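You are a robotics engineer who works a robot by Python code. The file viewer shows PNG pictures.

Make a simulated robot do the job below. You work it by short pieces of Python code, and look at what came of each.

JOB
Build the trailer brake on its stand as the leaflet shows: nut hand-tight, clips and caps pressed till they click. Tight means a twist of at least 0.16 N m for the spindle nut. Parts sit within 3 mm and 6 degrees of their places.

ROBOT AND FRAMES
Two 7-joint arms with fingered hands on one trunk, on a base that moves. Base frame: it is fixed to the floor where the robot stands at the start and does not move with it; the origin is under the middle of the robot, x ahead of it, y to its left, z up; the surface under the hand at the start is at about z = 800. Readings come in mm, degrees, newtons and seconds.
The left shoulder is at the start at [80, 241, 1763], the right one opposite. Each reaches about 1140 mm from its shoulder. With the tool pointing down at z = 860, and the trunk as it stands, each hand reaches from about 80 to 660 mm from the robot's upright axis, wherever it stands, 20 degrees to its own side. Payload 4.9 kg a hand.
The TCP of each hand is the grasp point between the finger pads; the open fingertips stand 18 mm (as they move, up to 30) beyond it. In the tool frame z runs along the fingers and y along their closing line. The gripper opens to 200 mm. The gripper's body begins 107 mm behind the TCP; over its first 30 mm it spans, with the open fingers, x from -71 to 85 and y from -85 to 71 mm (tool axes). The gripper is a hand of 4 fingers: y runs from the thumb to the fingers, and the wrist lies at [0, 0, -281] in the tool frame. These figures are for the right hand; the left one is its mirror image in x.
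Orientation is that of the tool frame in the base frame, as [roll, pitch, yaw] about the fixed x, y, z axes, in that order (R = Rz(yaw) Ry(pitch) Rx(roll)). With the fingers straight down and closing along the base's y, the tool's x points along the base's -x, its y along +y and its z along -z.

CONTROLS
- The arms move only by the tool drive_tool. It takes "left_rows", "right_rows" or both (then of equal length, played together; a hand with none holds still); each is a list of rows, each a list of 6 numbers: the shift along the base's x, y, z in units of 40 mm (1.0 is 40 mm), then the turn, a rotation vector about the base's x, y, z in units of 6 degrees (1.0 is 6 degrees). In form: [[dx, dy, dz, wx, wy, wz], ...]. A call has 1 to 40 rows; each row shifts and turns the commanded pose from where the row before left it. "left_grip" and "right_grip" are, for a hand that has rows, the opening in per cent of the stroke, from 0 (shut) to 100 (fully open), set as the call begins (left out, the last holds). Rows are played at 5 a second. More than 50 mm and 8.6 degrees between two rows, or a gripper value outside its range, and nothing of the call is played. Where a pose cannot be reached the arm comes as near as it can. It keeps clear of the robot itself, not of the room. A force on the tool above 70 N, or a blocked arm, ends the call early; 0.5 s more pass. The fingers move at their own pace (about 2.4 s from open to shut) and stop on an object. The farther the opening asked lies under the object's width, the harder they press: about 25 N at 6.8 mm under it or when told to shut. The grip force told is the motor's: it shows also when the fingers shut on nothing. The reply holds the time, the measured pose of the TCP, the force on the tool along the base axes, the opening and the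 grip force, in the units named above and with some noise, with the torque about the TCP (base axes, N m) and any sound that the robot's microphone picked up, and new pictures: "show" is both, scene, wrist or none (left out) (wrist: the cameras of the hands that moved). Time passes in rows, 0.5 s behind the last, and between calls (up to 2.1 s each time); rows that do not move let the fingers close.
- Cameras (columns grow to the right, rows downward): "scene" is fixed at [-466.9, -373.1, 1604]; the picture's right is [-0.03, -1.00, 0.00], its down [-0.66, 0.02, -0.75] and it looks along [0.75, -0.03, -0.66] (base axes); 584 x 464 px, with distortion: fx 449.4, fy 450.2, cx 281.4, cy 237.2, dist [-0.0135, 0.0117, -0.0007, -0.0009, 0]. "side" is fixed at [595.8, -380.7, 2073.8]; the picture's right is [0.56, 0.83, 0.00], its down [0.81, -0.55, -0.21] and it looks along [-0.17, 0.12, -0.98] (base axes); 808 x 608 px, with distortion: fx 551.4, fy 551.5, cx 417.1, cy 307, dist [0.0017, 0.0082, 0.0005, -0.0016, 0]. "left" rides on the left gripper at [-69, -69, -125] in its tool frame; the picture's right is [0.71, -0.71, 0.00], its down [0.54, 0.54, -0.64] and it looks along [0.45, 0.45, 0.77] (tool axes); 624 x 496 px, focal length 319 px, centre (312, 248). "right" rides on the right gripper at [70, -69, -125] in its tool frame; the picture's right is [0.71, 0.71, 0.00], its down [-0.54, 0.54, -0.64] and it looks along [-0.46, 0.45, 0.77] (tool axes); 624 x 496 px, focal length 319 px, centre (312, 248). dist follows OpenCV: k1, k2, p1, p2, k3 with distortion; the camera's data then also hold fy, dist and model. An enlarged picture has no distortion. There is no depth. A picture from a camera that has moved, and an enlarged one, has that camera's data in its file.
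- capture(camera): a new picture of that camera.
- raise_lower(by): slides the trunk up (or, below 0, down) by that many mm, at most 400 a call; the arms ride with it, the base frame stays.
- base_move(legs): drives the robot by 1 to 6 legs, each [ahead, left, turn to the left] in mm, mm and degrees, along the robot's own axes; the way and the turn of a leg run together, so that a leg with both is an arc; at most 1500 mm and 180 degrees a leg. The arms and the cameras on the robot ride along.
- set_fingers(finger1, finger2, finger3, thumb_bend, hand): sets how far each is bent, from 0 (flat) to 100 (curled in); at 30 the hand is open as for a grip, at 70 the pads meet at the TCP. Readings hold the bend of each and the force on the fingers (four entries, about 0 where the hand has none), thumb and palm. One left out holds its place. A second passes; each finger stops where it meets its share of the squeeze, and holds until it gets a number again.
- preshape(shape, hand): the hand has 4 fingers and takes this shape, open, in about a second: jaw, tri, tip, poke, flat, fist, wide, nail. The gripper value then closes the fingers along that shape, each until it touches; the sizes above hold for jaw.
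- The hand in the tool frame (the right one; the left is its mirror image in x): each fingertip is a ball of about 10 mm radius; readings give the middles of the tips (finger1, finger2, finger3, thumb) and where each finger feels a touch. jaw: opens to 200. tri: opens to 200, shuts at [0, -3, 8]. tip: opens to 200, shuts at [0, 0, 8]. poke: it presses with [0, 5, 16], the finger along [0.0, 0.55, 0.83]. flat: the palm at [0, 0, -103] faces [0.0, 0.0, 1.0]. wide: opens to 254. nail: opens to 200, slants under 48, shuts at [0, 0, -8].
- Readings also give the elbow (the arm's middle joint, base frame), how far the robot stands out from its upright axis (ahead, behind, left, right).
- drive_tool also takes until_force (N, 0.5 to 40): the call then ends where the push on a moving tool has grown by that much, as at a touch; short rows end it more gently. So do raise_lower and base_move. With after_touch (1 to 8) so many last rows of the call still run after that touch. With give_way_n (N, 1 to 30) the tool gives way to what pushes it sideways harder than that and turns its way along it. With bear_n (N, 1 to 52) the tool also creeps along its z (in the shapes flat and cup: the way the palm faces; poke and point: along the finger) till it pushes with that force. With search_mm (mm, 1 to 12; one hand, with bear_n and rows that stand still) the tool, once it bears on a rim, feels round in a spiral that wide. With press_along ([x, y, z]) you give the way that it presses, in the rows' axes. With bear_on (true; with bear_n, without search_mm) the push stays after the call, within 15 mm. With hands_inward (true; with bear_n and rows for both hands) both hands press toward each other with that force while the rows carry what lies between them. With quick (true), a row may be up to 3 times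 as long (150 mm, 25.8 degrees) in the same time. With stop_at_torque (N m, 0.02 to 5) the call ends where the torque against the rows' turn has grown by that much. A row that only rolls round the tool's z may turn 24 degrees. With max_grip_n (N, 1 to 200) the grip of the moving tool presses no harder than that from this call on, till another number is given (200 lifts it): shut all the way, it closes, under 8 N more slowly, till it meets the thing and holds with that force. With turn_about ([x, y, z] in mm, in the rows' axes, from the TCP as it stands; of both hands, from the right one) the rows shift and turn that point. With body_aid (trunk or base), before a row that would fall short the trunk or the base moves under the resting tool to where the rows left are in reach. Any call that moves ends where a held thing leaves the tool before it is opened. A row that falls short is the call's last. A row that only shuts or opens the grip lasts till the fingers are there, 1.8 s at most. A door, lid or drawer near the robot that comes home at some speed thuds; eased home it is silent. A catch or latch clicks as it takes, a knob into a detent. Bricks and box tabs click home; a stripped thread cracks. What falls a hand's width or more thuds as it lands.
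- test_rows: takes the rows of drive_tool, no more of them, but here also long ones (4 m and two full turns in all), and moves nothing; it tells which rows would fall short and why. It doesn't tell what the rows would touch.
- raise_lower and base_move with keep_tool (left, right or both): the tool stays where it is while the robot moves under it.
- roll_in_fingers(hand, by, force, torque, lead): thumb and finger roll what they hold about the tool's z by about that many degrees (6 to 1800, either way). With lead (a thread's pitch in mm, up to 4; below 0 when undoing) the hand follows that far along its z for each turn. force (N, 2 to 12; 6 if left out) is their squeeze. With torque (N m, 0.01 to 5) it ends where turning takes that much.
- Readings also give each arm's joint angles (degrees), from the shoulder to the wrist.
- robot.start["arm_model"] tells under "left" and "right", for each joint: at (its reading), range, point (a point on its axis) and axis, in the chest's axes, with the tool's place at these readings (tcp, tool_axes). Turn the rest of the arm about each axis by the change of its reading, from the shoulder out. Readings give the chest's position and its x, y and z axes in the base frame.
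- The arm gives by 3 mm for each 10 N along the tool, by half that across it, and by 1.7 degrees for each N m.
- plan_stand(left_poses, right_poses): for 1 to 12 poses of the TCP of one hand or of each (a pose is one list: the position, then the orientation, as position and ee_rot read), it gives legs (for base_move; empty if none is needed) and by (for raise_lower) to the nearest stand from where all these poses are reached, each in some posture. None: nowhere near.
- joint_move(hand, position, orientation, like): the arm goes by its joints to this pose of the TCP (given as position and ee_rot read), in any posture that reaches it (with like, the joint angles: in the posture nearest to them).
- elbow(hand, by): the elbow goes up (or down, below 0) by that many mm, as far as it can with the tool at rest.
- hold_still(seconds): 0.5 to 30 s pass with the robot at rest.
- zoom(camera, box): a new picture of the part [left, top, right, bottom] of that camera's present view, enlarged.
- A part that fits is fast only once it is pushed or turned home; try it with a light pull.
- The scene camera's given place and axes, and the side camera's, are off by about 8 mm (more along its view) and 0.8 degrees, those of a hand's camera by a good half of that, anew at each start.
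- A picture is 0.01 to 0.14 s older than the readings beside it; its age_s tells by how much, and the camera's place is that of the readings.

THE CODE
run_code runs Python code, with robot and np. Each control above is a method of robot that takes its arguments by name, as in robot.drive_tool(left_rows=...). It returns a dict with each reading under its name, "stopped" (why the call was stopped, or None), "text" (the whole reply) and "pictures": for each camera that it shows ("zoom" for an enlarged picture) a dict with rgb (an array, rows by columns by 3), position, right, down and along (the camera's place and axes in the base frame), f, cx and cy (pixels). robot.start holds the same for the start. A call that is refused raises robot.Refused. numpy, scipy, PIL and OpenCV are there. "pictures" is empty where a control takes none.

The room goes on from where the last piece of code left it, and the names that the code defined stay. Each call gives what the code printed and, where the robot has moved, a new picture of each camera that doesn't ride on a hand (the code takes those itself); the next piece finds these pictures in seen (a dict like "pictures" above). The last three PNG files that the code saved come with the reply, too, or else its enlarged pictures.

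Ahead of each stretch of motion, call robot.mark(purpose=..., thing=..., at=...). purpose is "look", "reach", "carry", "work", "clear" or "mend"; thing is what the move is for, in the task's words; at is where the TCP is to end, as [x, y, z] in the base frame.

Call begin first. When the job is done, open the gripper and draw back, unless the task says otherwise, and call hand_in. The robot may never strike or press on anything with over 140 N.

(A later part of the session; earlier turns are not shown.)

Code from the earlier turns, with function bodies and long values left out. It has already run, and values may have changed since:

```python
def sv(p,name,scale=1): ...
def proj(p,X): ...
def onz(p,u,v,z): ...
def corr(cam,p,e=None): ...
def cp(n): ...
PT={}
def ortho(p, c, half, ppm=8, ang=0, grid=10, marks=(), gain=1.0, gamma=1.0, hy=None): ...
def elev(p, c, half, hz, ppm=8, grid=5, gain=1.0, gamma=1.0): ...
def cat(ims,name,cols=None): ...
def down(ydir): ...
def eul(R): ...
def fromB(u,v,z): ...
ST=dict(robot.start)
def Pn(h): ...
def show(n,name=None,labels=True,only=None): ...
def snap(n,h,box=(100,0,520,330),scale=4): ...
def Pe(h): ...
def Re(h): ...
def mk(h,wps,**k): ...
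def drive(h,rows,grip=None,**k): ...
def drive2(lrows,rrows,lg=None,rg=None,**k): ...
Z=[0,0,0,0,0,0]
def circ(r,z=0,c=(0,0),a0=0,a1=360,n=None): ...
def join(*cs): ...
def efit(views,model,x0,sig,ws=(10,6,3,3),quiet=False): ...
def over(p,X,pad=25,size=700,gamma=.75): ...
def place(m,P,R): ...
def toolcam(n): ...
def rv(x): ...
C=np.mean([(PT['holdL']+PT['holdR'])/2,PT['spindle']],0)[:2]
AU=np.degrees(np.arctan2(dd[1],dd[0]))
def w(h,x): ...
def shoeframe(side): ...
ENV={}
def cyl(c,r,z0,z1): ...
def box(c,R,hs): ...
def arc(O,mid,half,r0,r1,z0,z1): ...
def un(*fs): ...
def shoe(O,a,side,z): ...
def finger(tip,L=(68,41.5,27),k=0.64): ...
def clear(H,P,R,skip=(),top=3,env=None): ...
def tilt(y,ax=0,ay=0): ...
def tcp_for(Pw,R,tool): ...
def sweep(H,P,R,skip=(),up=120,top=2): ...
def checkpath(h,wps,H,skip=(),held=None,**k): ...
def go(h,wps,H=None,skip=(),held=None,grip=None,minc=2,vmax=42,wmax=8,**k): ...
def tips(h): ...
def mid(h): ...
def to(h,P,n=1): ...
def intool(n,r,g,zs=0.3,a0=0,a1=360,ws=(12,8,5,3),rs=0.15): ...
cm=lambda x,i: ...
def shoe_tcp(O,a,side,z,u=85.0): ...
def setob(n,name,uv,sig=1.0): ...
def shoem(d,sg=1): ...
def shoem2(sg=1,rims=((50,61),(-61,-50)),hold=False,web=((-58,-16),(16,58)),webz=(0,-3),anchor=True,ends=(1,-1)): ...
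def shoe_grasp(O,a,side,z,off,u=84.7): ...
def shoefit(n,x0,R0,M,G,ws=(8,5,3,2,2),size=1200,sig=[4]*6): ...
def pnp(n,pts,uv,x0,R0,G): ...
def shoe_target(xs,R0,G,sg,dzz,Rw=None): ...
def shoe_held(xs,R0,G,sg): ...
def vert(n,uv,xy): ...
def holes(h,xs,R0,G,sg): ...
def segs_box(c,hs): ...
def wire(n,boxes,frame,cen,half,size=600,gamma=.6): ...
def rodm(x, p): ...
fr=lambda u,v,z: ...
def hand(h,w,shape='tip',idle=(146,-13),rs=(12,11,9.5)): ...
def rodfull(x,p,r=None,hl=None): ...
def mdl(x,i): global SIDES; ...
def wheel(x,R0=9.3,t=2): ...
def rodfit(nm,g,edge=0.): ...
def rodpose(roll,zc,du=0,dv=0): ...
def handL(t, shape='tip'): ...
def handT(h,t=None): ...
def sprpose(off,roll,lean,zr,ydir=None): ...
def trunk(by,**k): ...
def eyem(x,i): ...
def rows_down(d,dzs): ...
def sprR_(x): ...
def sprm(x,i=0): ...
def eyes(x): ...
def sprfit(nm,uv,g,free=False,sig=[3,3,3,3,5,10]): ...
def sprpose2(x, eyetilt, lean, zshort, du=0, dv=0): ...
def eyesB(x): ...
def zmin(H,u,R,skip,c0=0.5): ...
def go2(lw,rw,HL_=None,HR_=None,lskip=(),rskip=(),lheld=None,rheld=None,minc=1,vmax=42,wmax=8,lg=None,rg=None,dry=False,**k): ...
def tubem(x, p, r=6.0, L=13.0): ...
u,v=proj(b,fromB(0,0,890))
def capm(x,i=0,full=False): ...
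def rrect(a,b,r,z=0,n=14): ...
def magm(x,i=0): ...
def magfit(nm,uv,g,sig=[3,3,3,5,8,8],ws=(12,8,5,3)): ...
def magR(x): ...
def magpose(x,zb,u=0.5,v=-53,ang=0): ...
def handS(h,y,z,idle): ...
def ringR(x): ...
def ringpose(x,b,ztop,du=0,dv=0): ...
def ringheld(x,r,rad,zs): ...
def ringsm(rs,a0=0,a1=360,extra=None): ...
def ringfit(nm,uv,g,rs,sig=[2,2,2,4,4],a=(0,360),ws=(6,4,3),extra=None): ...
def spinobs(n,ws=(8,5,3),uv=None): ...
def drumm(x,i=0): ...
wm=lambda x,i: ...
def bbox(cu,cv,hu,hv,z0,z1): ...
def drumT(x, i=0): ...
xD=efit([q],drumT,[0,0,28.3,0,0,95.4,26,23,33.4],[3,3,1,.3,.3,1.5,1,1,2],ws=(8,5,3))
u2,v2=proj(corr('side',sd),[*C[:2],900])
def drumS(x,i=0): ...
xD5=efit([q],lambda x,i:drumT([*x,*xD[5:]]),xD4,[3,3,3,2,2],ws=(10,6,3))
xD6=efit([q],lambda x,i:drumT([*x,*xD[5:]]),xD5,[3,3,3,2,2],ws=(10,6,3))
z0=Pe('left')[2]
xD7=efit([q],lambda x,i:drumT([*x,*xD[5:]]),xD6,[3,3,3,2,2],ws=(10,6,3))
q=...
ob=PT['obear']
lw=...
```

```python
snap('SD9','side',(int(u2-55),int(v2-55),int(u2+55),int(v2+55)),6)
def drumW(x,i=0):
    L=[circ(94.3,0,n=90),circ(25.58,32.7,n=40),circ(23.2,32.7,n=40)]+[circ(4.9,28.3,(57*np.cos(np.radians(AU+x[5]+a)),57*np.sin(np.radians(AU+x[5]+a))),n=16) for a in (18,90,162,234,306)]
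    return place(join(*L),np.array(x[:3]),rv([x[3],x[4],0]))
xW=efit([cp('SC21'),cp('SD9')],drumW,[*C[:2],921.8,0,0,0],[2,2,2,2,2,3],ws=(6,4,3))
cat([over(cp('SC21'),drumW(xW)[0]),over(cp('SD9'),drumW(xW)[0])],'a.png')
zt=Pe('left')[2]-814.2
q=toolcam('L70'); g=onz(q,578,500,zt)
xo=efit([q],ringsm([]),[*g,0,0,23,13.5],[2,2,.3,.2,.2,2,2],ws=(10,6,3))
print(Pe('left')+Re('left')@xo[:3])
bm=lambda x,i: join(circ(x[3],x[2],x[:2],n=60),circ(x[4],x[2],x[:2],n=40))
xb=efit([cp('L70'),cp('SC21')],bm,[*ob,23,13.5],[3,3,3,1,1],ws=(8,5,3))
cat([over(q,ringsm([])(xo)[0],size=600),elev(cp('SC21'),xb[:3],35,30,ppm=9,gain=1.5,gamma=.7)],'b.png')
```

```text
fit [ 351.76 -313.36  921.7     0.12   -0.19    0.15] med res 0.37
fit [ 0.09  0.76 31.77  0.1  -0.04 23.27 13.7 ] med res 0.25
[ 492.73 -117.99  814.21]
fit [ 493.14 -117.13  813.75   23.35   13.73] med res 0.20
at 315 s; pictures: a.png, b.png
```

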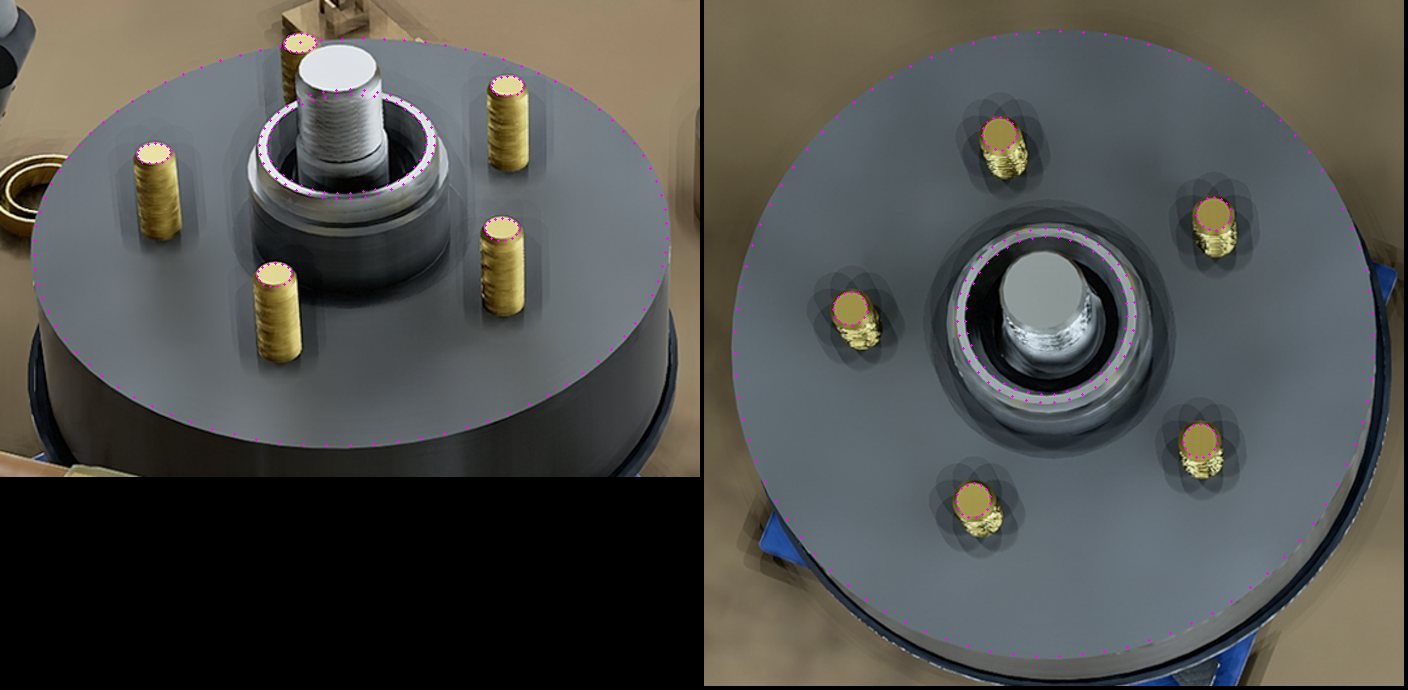

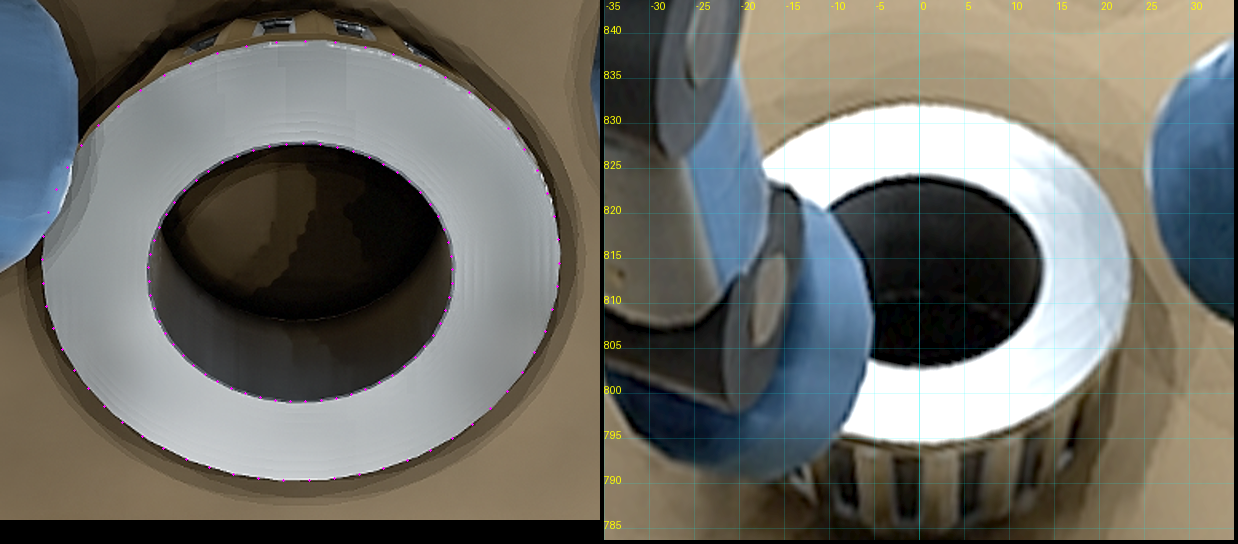

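```python
off=Re('left')@np.array([xo[0],xo[1]+0.4,0]); dd=xo[2]-8+0.8
robot.mark(purpose='reach',thing='outer bearing',at=np.round(Pe('left')+off-[0,0,dd],1).tolist())
r=drive('left',rows_down(off,[9,8,5,dd-22]),until_force=2.5)
r=drive('left',[Z]*3,grip=0,max_grip_n=10)
snap('L71','left',(190,110,440,360),4); q=toolcam('L71')
x1,I=ringfit('L71',None,[0,-.3,7.2,0,0],[23.3,13.7]); I.save('a.png')
```

```text
left t=316.7 P [ 491.5 -118.   821.9] rot [179.9, 0.0, -10.4] F [0.4, -0.6, -0.4] T [-0.01, -0.01, 0.0] w 59.6 gf 0.1 ff [0.1, 0.0, 0.0, 0.0, 0.1, 0.0] 
    q [-12.7, -17.7, -5.6, 98.0, -1.6, -80.2, -27.5] tips [[-39.1, 0.4, 8.3], [-0.1, 38.8, 7.2], [39.4, 0.2, 7.4], [-0.3, -40.2, 8.3]] chest 1650.9
   | left joints allow a turn about the tool's z of: [160.0, -120.0]
   est left [ 492.46 -118.4   821.21] meas [ 492.16 -118.43  820.92] rot err [-0.11  0.04 -0.17]
left t=318.2 P [ 491.4 -117.6  821.7] rot [179.9, 0.0, -10.4] F [-0.2, -0.1, -0.1] T [0.02, -0.02, -0.01] w 42.7 gf 9.8 ff [9.5, 8.9, 9.6, 0.0, 8.9, 0.1] 
    q [-12.7, -17.7, -5.6, 98.0, -1.6, -80.1, -27.5] tips [[-30.4, 0.5, 7.4], [-0.4, 29.7, 7.3], [29.3, 0.5, 7.9], [-0.6, -29.6, 7.6]] chest 1650.9
   | left_mean force: [-0.1, 0.18, 0.26] | left_touch: [[-23.3, -0.8, 7.1], [-1.3, 23.1, 6.3], [22.4, 0.9, 5.8], [0.7, -23.3, 6.9]] | right_mean force: [0.21, 0.1, -0.04] | left joints allow a turn about the tool's z of: [160.0, -120.0]
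   est left [ 492.32 -118.29  821.06] meas [ 492.01 -118.03  820.72] rot err [-0.11  0.04 -0.17]
L71 cam in tool [ -68.13  -68.52 -123.02]
fit [-0.15  0.3   6.12 -1.18  0.72] med res 0.19
at 318 s; pictures: scene, side, a.png
```

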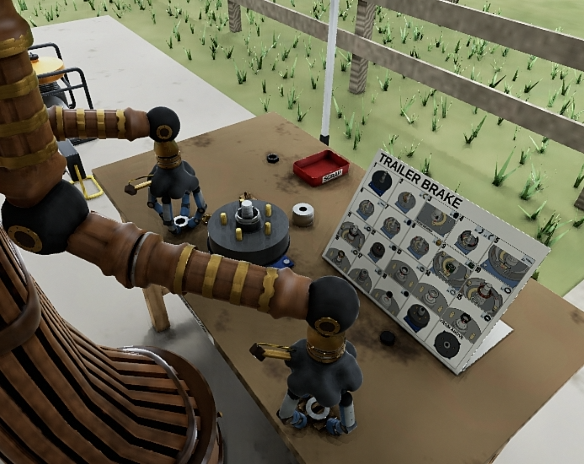

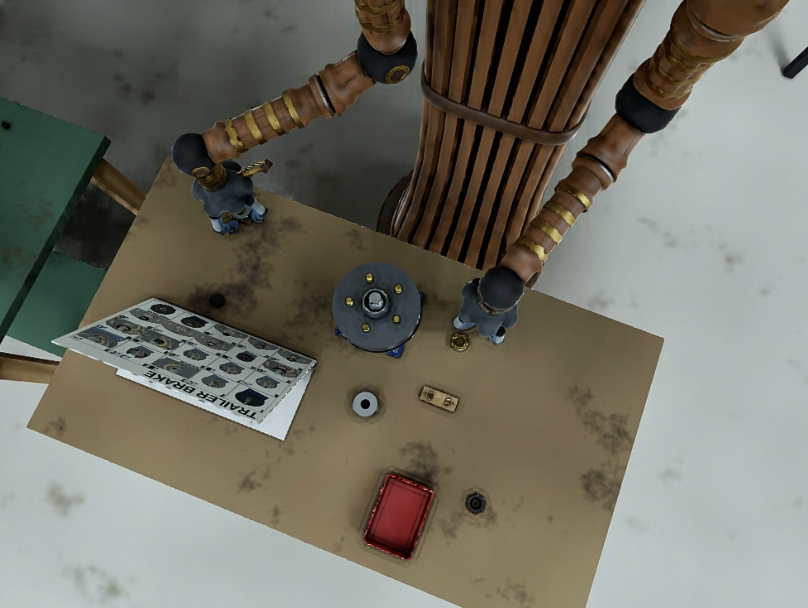

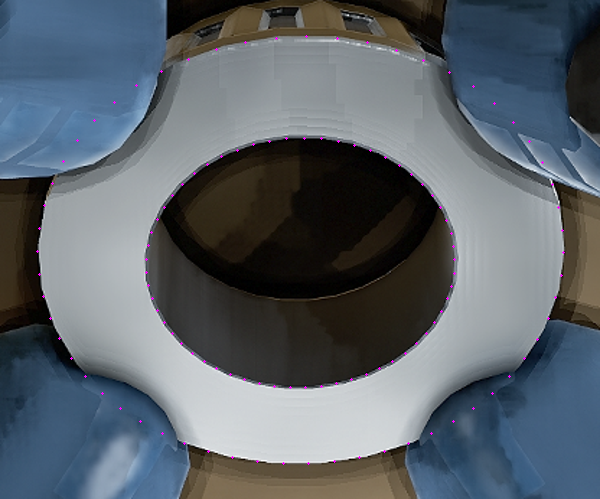

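```python
ENV.pop('obear'); R=down(AU+45)
held=ringheld(x1,20,3,(3,12))
robot.mark(purpose='carry',thing='outer bearing',at=[*np.round(C[:2],1).tolist(),970.0])
P1=np.array([*C[:2],1030.])
lw=[(np.array([*Pe('left')[:2],900.]),None),(fromB(-120,-42,1030),None),(P1,R)]
r=go('left',lw,handT('left'),held=held,minc=5)
snap('L72','left',(160,60,470,360),4)
x2,I=ringfit('L72',None,x1,[23.3,13.7])
show('L72','a.png',only=['spindle'])
```

```text
path 11 rows [(3.0, 'table', 'held', 0), (20.9, 'retainer', 'f2', 0), (27.4, 'spindle', 'held', 9), (53.8, 'drum', 'held', 9)]
Traceback (most recent call last):
  File "code203", line 6, in <module>
    r=go('left',lw,handT('left'),held=held,minc=5)
  File "code41", line 20, in go
    c=checkpath(h,wps,H,skip,held,vmax=vmax,wmax=wmax); assert c>=minc,'too close'
                                                               ^^^^^^^
AssertionError: too close
at 318 s; pictures: none, as the robot has not moved
```

```python
r=go('left',lw,handT('left'),held=held,minc=5,skip=('table',))
snap('L72','left',(160,60,470,360),4)
x2,I=ringfit('L72',None,x1,[23.3,13.7])
show('L72','a.png',only=['spindle'])
```

```text
path 11 rows [(20.9, 'retainer', 'f2', 0), (27.4, 'spindle', 'held', 9), (53.8, 'drum', 'held', 9), (67.1, 'plate', 'f2', 0)]
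left t=321.4 P [ 351.1 -312.4 1029. ] rot [179.9, 0.1, -10.4] F [-0.4, 0.6, -1.8] T [0.01, 0.0, 0.0] w 41.9 gf 10.1 ff [8.9, 8.0, 8.8, 0.1, 8.7, 0.0] 
    q [-22.3, 6.7, -22.7, 103.4, 2.8, -109.3, 0.0] tips [[-29.9, 0.0, 7.3], [-0.4, 29.4, 7.6], [29.9, 0.0, 8.2], [-0.6, -29.6, 7.6]] chest 1650.9
   | left_touch: [[-23.1, -0.4, 7.9], [-1.4, 22.8, 5.7], [23.3, 1.5, 6.2], [1.4, -22.4, 7.3]] | left joints allow a turn about the tool's z of: [170.0, -170.0]
   est left [ 351.71 -312.09 1029.45] meas [ 351.83 -312.18 1029.16] rot err [-0.14  0.1  -0.24]
L72 cam in tool [ -68.14  -70.18 -125.1 ]
fit [-0.17  0.37  5.93 -0.52  0.62] med res 0.23
at 321 s; pictures: scene, side, a.png
```

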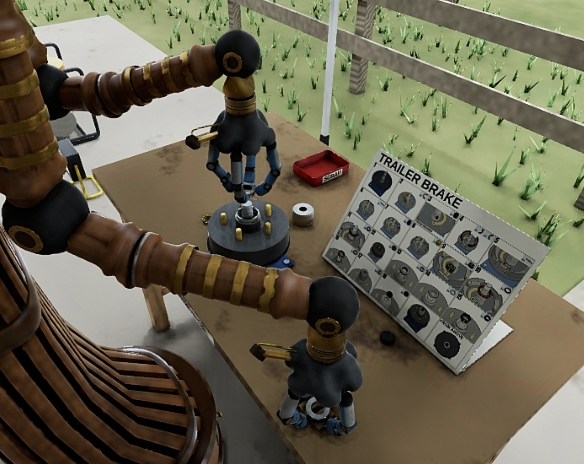

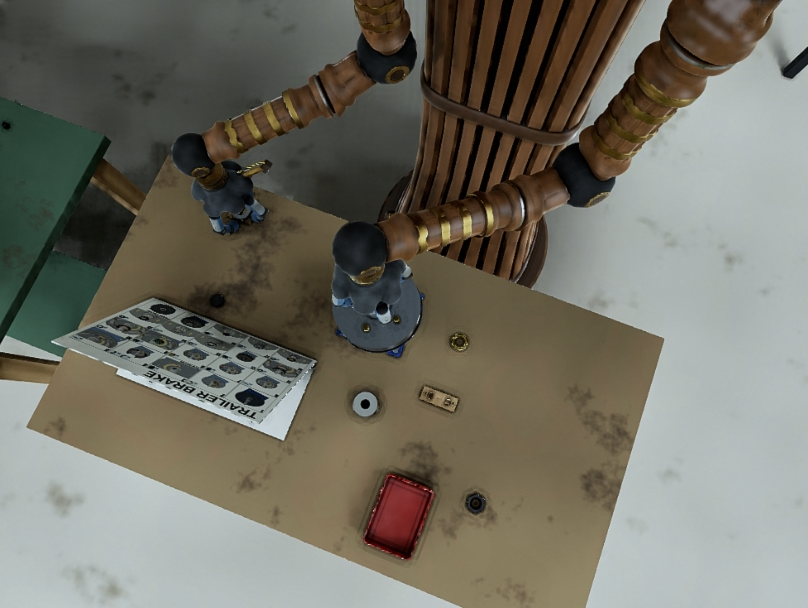

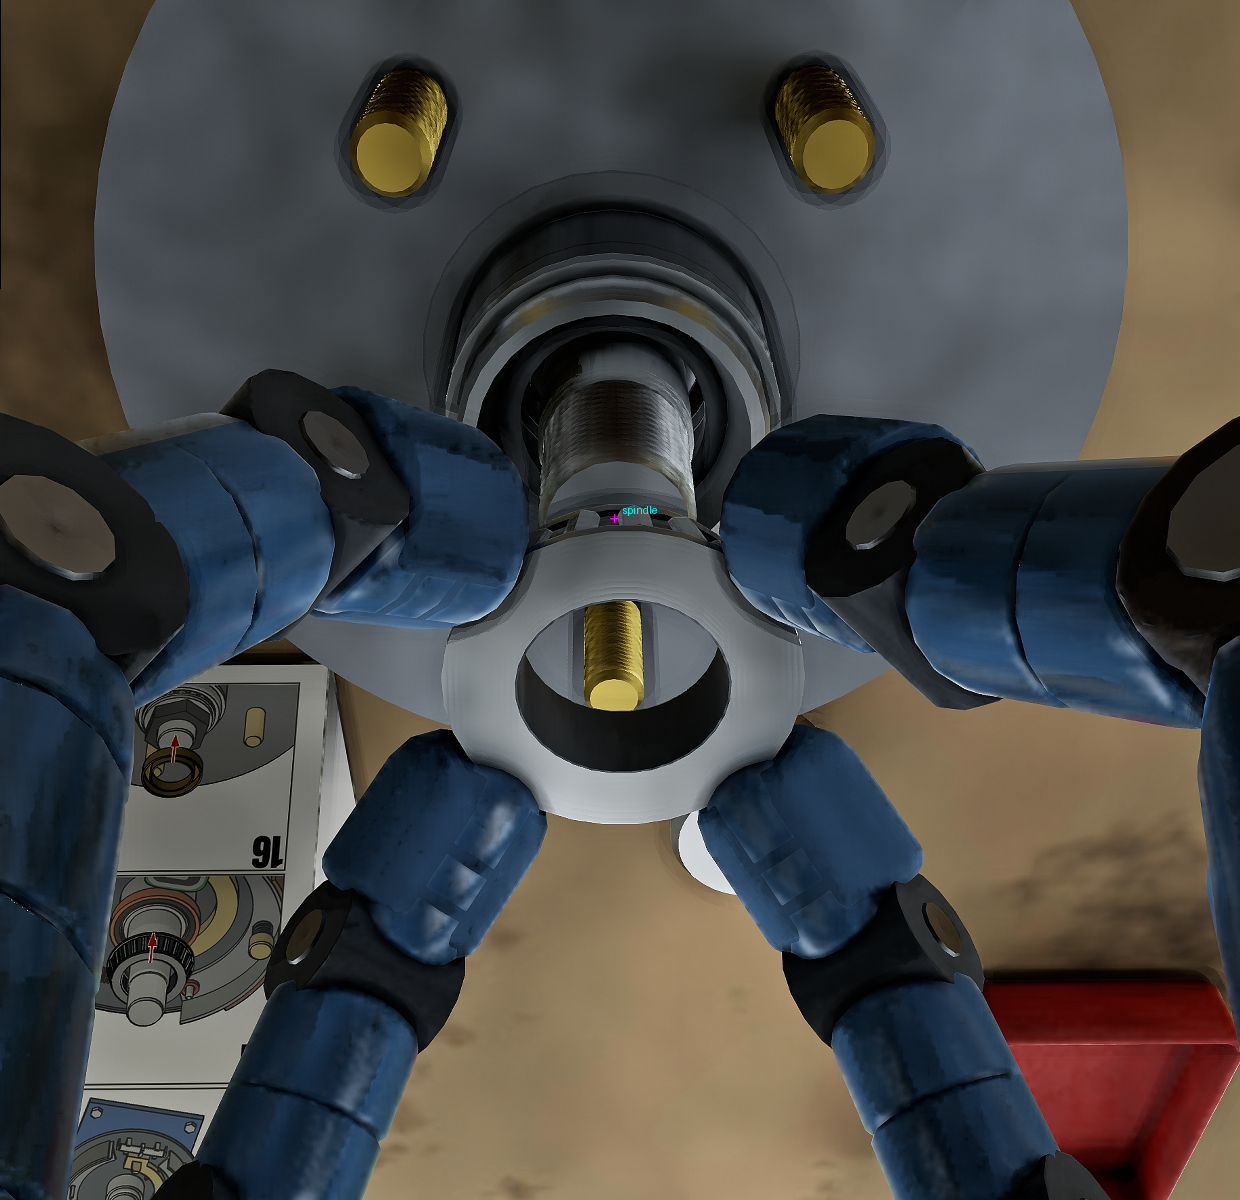

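```python
def standfit(nm,h,camb,lip=70,spin=70,studs=None,rim=True,zs=981.4,size=800):
    """drum (and spindle top) relative to the TCP, in base axes. camb: B-direction of the camera"""
    q=toolcam(nm); R=Re(h); P=Pe(h); ca=AU+camb
    st=[a for a in (18,90,162,234,306) if abs((a-camb+180)%360-180)<60] if studs is None else studs
    def m(x,i=0):
        L=[circ(4.9,28.3,(57*np.cos(np.radians(AU+x[3]+a)),57*np.sin(np.radians(AU+x[3]+a))),n=30) for a in st]
        if rim: L+=[circ(94.3,0,a0=ca+s*40,a1=ca+s*85,n=25) for s in (-1,1)]
        if lip: L+=[circ(25.58,32.7,a0=ca-lip,a1=ca+lip,n=30)]
        X,T=join(*L); return (X+x[:3])@R,T@R
    x=efit([q],m,[*(np.array([*C[:2],921.7])-P),0],[2,2,1,1.5],ws=(12,8,4,3)); XX=m(x)[0]; s=None
    if spin:
        def m2(y,i=0):
            X,T=circ(11.02,x[2]+zs-921.7,y,a0=ca-spin,a1=ca+spin,n=50); return X@R,T@R
        s=efit([q],m2,x[:2],[2,2],ws=(8,5,3)); XX=np.vstack([XX,m2(s)[0]])
    return x,s,over(q,XX,size=size)
xd_,s_,I=standfit('L72','left',-90,studs=(234,306,90)); I.save('a.png')
print('bearing rel TCP',Re('left')@x2[:3],'kin spindle',np.array([*C[:2],921.7])-Pe('left'))
```

```text
fit [  -0.02   -1.03 -106.44    0.08] med res 0.21
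fit [-0.27 -0.26] med res 0.21
bearing rel TCP [-0.24 -0.34 -5.93] kin spindle [  -0.23    0.17 -107.75]
at 321 s; pictures: a.png
```

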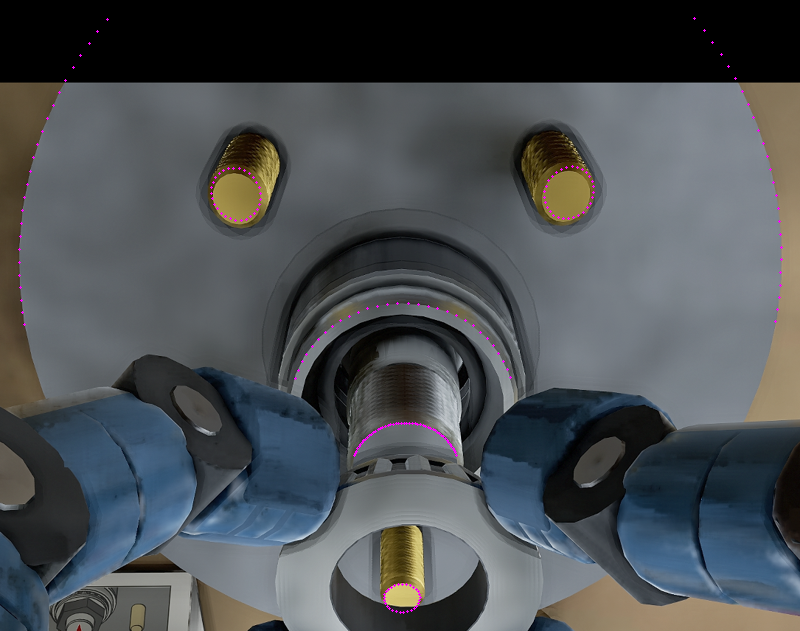

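```python
z0=Pe('left')[2]
r=drive('left',rows_down(np.array([0.,0.,0]),[8,8,7,5,5,5,5,5,4,3,3,3,2,2]),until_force=2.5)
print('went',z0-Pn('left')[2])
snap('L73','left',(160,60,470,360),4)
x3,I=ringfit('L73',None,x2,[23.3,13.7],a=(110,340))
xd_,s_,I=standfit('L73','left',-90,studs=(234,306),spin=0,lip=25)
show('L73','a.png',only=['spindle'])
```

```text
left t=325.0 P [ 351.9 -313.   970.2] rot [179.8, 0.0, -10.4] F [-0.4, -2.1, -0.6] T [-0.07, 0.0, 0.04] w 41.9 gf 10.2 ff [8.9, 9.0, 8.4, 0.0, 8.4, 0.0] 
    q [-22.1, 5.2, -22.6, 96.7, 2.1, -101.2, -0.7] tips [[-29.9, 0.0, 7.3], [0.0, 30.5, 7.7], [29.4, -0.3, 7.4], [-0.6, -29.6, 7.6]] chest 1650.9
STOPPED stopped in row 14 (left hand): the force on the tool changed by as much as was asked; the commanded pose now lies on the row's line, as far along as the tool got
   | left_touch: [[-23.3, -0.8, 7.2], [-0.8, 23.7, 8.7], [22.8, 1.0, 5.3], [0.6, -23.3, 7.0]] | left joints allow a turn about the tool's z of: [170.0, -170.0] | stopped in row 14 (left hand): the force on the tool changed by as much as was asked; the commanded pose now lies on the row's line, as far along as the tool got
   est left [ 350.9  -312.49  970.25] meas [ 350.9  -312.49  970.25] rot err [-0.26  0.09 -0.18]
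went 59.25159592886325
L73 cam in tool [ -71.49  -70.02 -125.05]
fit [-0.32  0.14  5.87 -0.29  0.37] med res 0.31
fit [  0.11   0.35 -46.54  -0.12] med res 0.18
at 325 s; pictures: scene, side, a.png
```

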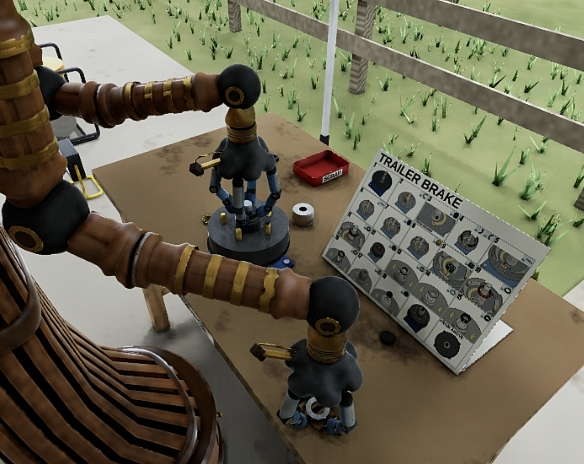

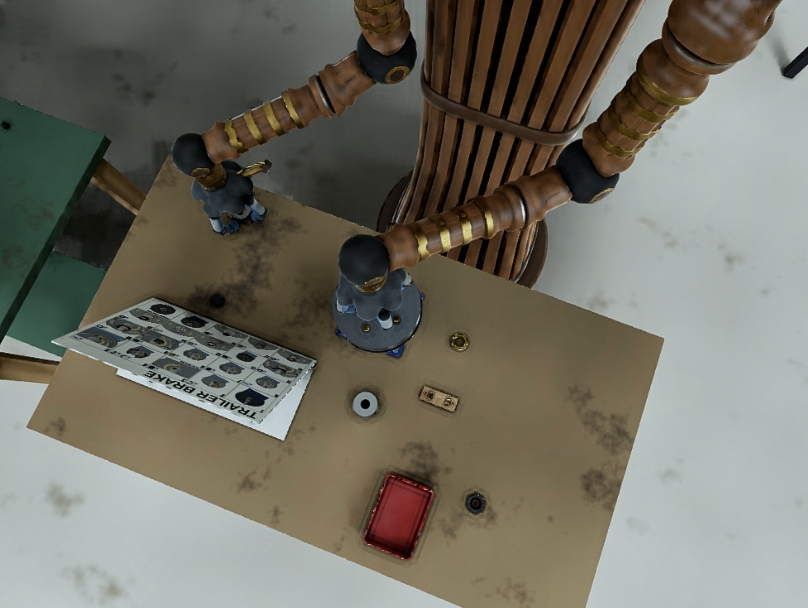

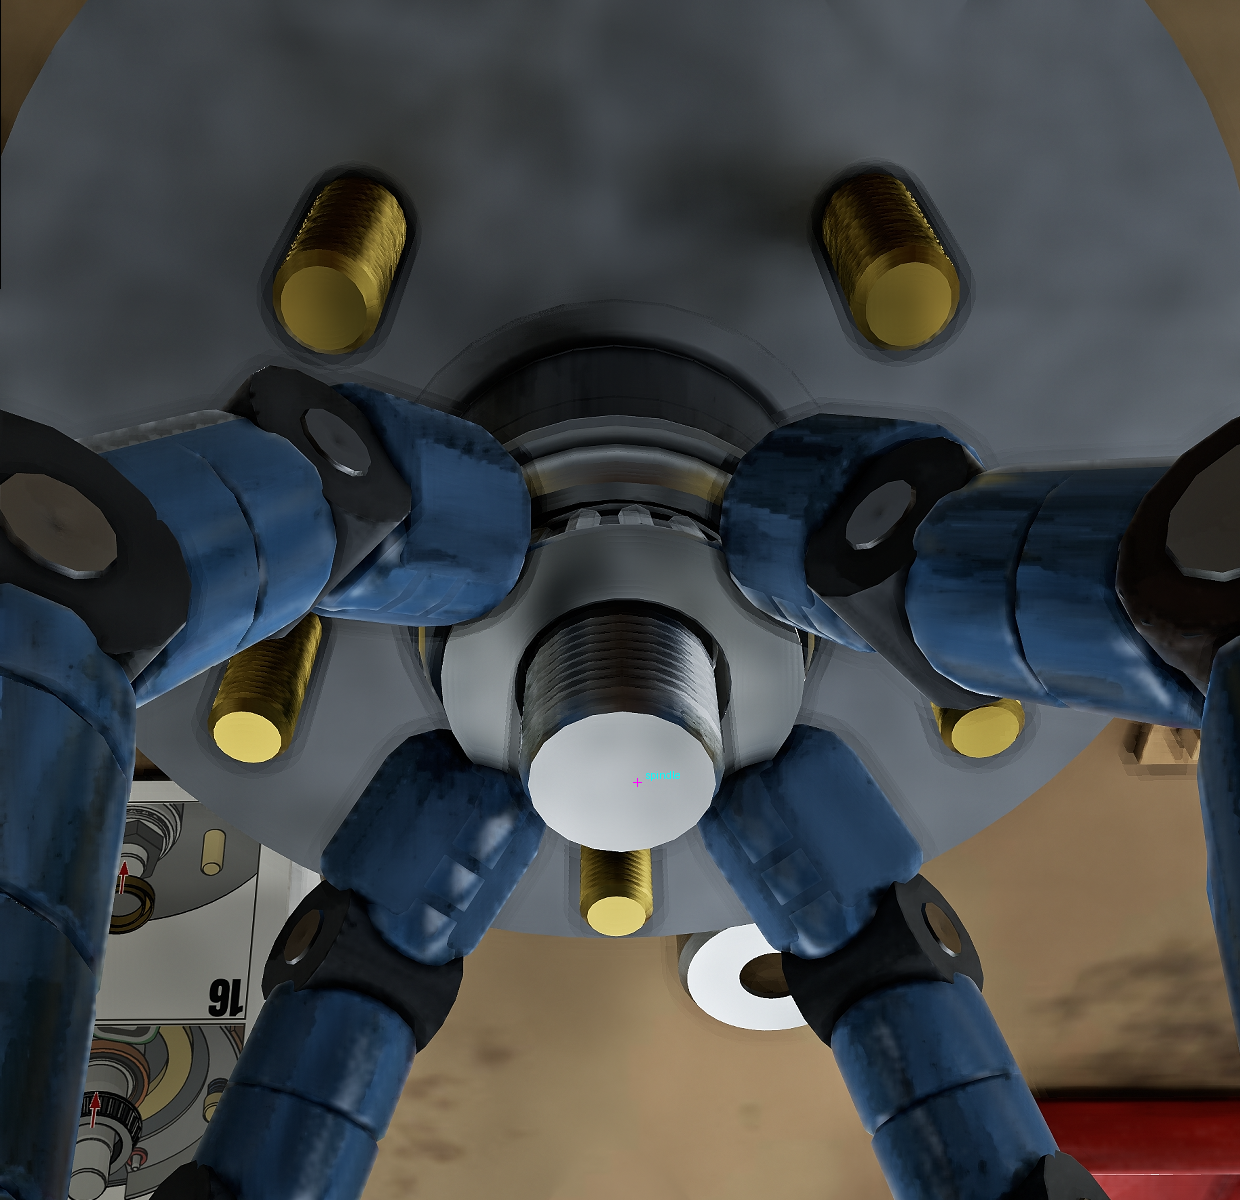

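```python
xr,I=ringfit('R57',None,[0,0,8.3,0,0],[22.02,12.78],sig=[2,2,2,1,1],ws=(12,8,4,3))
offr=Re('right')@np.array([xr[0],xr[1]+0.4,xr[2]+1.4-8.1]); print(offr)
robot.mark(purpose='clear',thing='outer bearing',at=np.round(Pe('left'),1).tolist())
r=drive2([Z]*3,[[*(offr/40).tolist(),0,0,0],Z,Z],lg=28)
snap('L74','left',(160,60,470,360),4); snap('R58','right',(190,120,440,370),4)
xr2,I2=ringfit('R58',None,[0,0,6.7,0,0],[22.02,12.78],sig=[2,2,2,1,1],ws=(12,8,4,3))
xd_,s_,I=standfit('L74','left',-90,studs=(234,306),spin=0,lip=25)
x4,I=ringfit('L74',None,[0,0,-xd_[2]-33.5,0,0],[23.3,13.7],a=(120,330),ws=(12,8,4,3)); print('bearing top',921.7-xd_[2]-x4[2])
show('L74','a.png',only=['spindle']); cat([I,I2],'b.png')
```

```text
fit [-0.62 -0.42  8.97 -0.25  0.27] med res 0.23
[-0.52 -0.34 -2.27]
left t=326.1 P [ 352.  -312.8  969.8] rot [179.9, 0.0, -10.4] F [0.3, -0.1, 0.5] T [0.0, 0.02, -0.02] w 54.9 gf 0.0 ff [0.1, 0.1, 0.1, 0.0, 0.0, 0.1] 
    q [-22.1, 5.3, -22.6, 96.6, 2.1, -101.2, -0.7] tips [[-37.4, 0.1, 7.7], [0.2, 36.5, 8.0], [36.9, 0.0, 8.5], [0.7, -36.4, 7.7]] chest 1650.9
right t=326.1 P [ -51.5 -453.2  820.6] rot [-179.8, 0.1, 35.0] F [0.8, 0.4, 0.5] T [0.0, -0.02, -0.02] w 58.5 gf 0.0 ff [0.0, 0.1, 0.0, 0.0, 0.1, 0.1] 
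    q [46.7, -10.9, 0.6, 92.5, -0.3, -81.6, -46.8] tips [[39.0, -0.3, 8.2], [0.3, 37.6, 8.1], [-39.0, 0.0, 7.8], [-0.3, -40.1, 8.8]] chest 1650.9
   | left_mean force: [-0.41, 0.03, 0.14] | right_mean force: [-0.06, 0.05, -0.37] | left joints allow a turn about the tool's z of: [170.0, -170.0] | right joints allow a turn about the tool's z of: [230.0, -130.0]
   est left [ 350.97 -312.41  970.08] meas [ 351.06 -312.3   969.85] rot err [-0.16  0.07 -0.18]
   est right [ -50.94 -452.79  821.53] meas [ -51.59 -452.86  820.94] rot err [0.12 0.27 0.13]
L74 cam in tool [ -71.36  -70.05 -125.02]
R58 cam in tool [  69.78  -69.72 -125.68]
fit [ 0.47  0.23  6.33 -0.3   0.18] med res 0.23
fit [ -0.13   0.57 -46.26   0.61] med res 0.24
fit [-0.48  1.27 12.65 -2.76  2.14] med res 0.56
bearing top 955.3063564020482
at 326 s; pictures: scene, side, a.png, b.png
```

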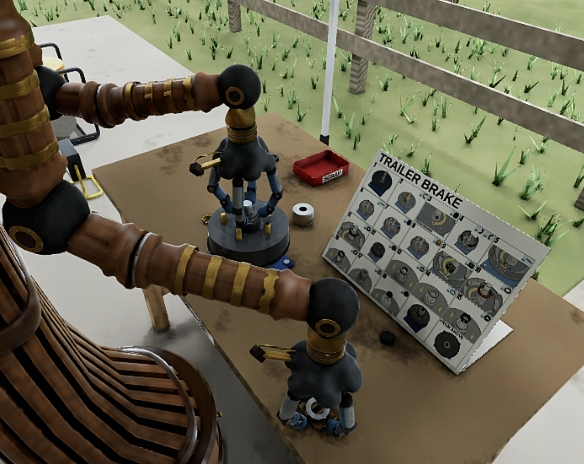

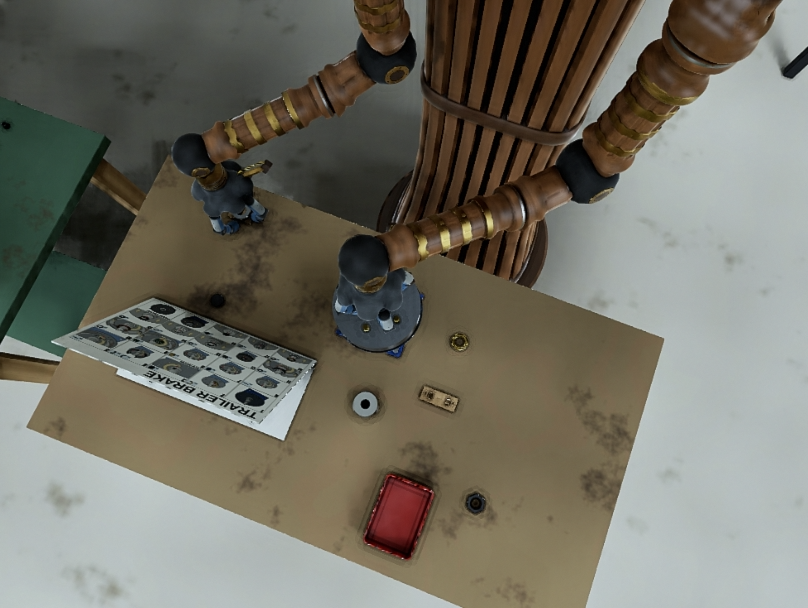

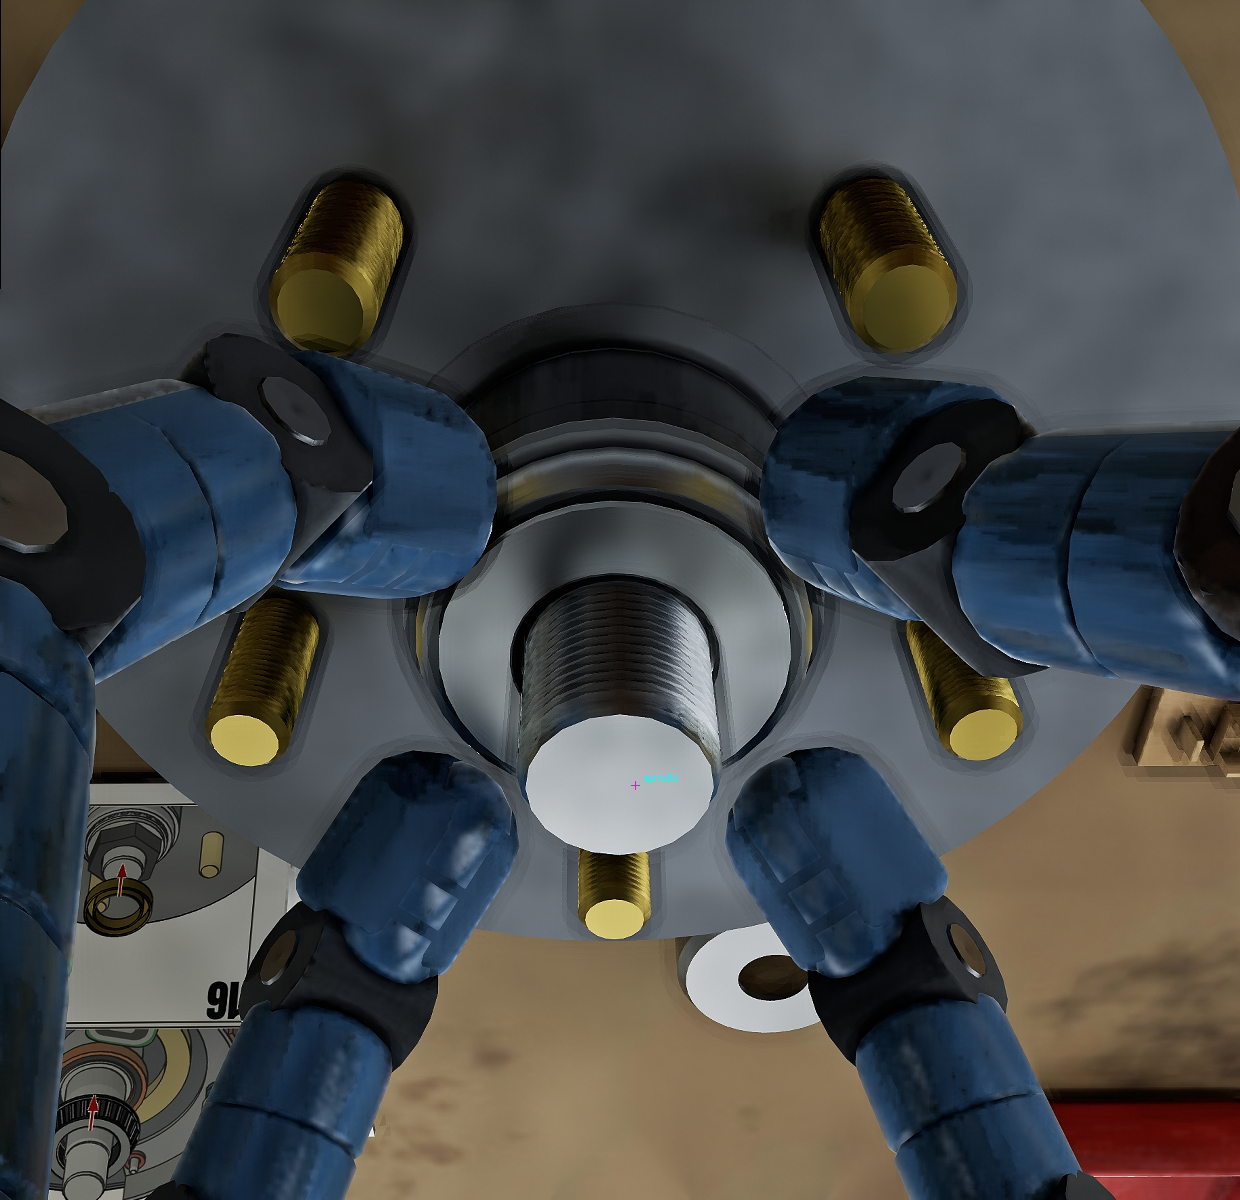

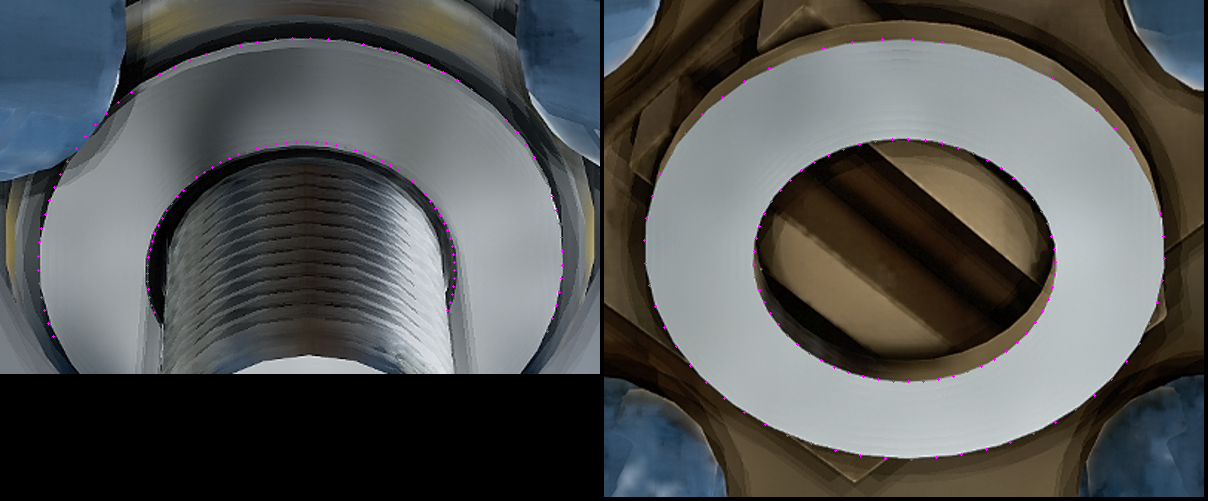

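```python
pn=PT['nut2']
for b in (45,):
    lw=[(np.array([*C[:2],1015.]),None),(fromB(-60,55,1020),None),(np.array([*pn[:2],900.]),down(AU+b)),(np.array([*pn[:2],850.]),None),(np.array([*pn[:2],819.]),None)]
    print(robot.test_rows(left_rows=mk('left',lw))['text'])
print(robot.plan_stand(left_poses=[[*pn[:2],818.,*eul(down(AU+45))],[*C[:2],1030.,*eul(down(AU+45))]])['text'])
sd=robot.capture(camera='side')['pictures']['side']; un_,vn_=proj(corr('side',sd),pn)
snap('SD10','side',(int(un_-25),int(vn_-25),int(un_+25),int(vn_+25)),6)
cat([ortho(cp('SD10'),pn,30,ppm=9,ang=AU,gain=2,gamma=.6),ortho(cp('L63'),pn,30,ppm=9,ang=AU,gain=2,gamma=.6)],'a.png')
print(ST['chest position'], {k:ST[k] for k in ST if 'trunk' in k})
```

```text
left hand would fall short: row 16, 17 (row 16: the arm is stretched; short by 8.0 mm and 0.0 degrees; the last pose is in reach with the trunk moved by -150.0 mm; with body_aid the robot looks for a place from which the rows are in reach)
left fingertips at the last pose, as now bent (base frame): [[791.0, -363.0, 811.0], [821.0, -406.0, 811.0], [863.0, -376.0, 811.0], [834.0, -333.0, 811.0]]
legs: [[75.0, 0.0, 0.0]]
by: -300.0
[173.6, 101.3, 1650.9] {'trunk travel left (down, up)': [-668.0, 172.0]}
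at 326 s; pictures: scene, side, a.png
```

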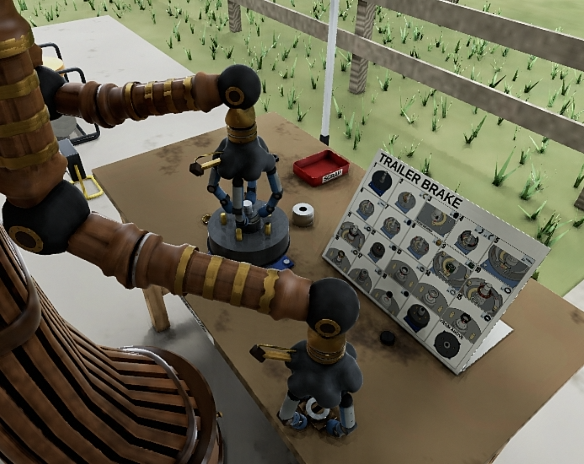

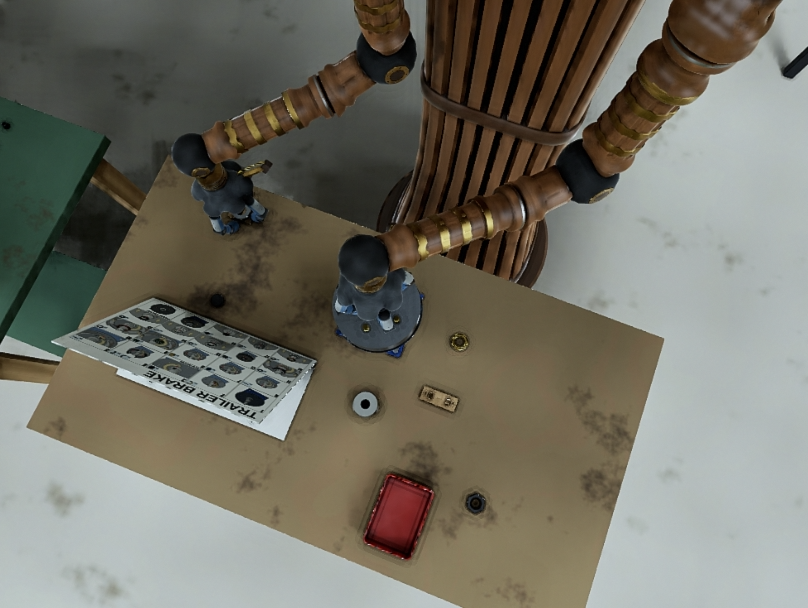

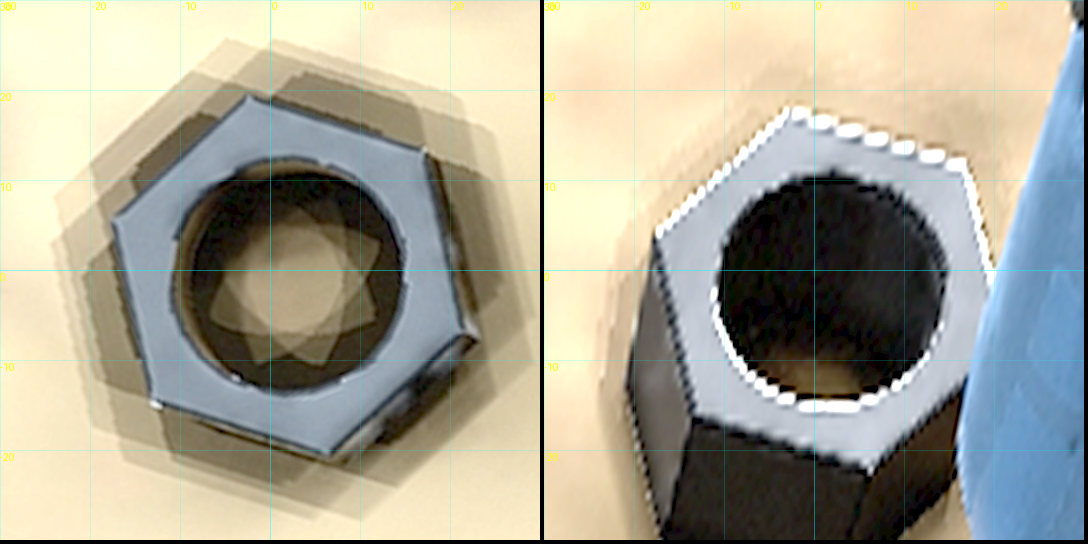

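```python
robot.mark(purpose='reach',thing='washer',at=np.round(Pe('right'),1).tolist())
r=drive2(rows_down(np.zeros(3),[-6,-12,-14,-10,-5]),[Z]*5,rg=0,max_grip_n=10)
snap('R59','right',(190,120,440,370),4)
xr3,I2=ringfit('R59',None,xr2,[22.02,12.78],ws=(12,8,4,3)); I2.save('a.png')
ENV.pop('washer'); ENV['obear']=cyl(C,23.3,942,956)
RW=down(AU+90); held=ringheld(xr3,20,2,(1.5,))
for zz in (1012,1020,1030):
    rw=[(np.array([*Pe('right')[:2],880.]),None),(fromB(130,-40,zz),None),(np.array([*C[:2],zz]),RW)]
    print(zz,robot.test_rows(right_rows=mk('right',rw))['text'].split('\n')[0])
```

```text
left t=327.6 P [ 351.6 -312.4 1017. ] rot [179.9, 0.0, -10.4] F [0.3, 0.2, -0.5] T [-0.01, 0.01, 0.0] w 55.6 gf 0.0 ff [0.0, 0.1, 0.1, 0.0, 0.0, 0.0] 
    q [-22.2, 6.3, -22.6, 102.1, 2.6, -107.6, -0.3] tips [[-37.9, 0.4, 7.7], [0.2, 36.5, 8.0], [36.9, 0.0, 8.5], [0.7, -36.4, 7.7]] chest 1650.9
right t=327.6 P [ -52.  -454.1  821.7] rot [-179.7, 0.1, 35.0] F [0.9, 1.1, 2.5] T [0.05, -0.06, -0.03] w 42.8 gf 10.0 ff [11.8, 8.0, 9.1, 0.0, 7.7, 0.0] 
    q [46.7, -10.8, 0.6, 92.5, -0.2, -81.8, -46.9] tips [[33.6, 0.4, 9.1], [-0.1, 28.9, 6.7], [-31.1, -0.2, 7.7], [0.3, -30.3, 6.9]] chest 1650.9
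   | right_touch: [[29.6, -1.4, 19.1], [0.9, 21.0, 7.8], [-27.8, 1.6, 19.4], [2.4, -23.2, 7.1]] | left joints allow a turn about the tool's z of: [170.0, -170.0] | right joints allow a turn about the tool's z of: [230.0, -130.0]
   est left [ 351.33 -312.28 1016.96] meas [ 352.08 -312.01 1016.72] rot err [-0.14  0.01 -0.19]
   est right [ -51.07 -452.83  821.74] meas [ -51.43 -452.96  822.35] rot err [0.2  0.24 0.12]
R59 cam in tool [  71.48  -70.46 -126.36]
fit [ 1.3  -0.23  5.82 -0.31 -1.82] med res 0.21
1012 right hand would fall short: row 12, 13, 14, 15 (row 12: the arm would meet the other arm; short by 10.0 mm and 0.0 degrees; the last pose is in reach with the trunk moved by -350.0 mm; with body_aid the robot looks for a place from which the rows are in reach)
1020 right hand would fall short: row 12, 13, 14, 15 (row 12: the arm would meet the other arm; short by 9.0 mm and 0.0 degrees; the last pose is in reach with the trunk moved by -350.0 mm; with body_aid the robot looks for a place from which the rows are in reach)
1030 right hand would fall short: row 12, 13, 14, 15 (row 12: the arm would meet the other arm; short by 8.0 mm and 0.0 degrees; the last pose is in reach with the trunk moved by -350.0 mm; with body_aid the robot looks for a place from which the rows are in reach)
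at 328 s; pictures: scene, side, a.png
```

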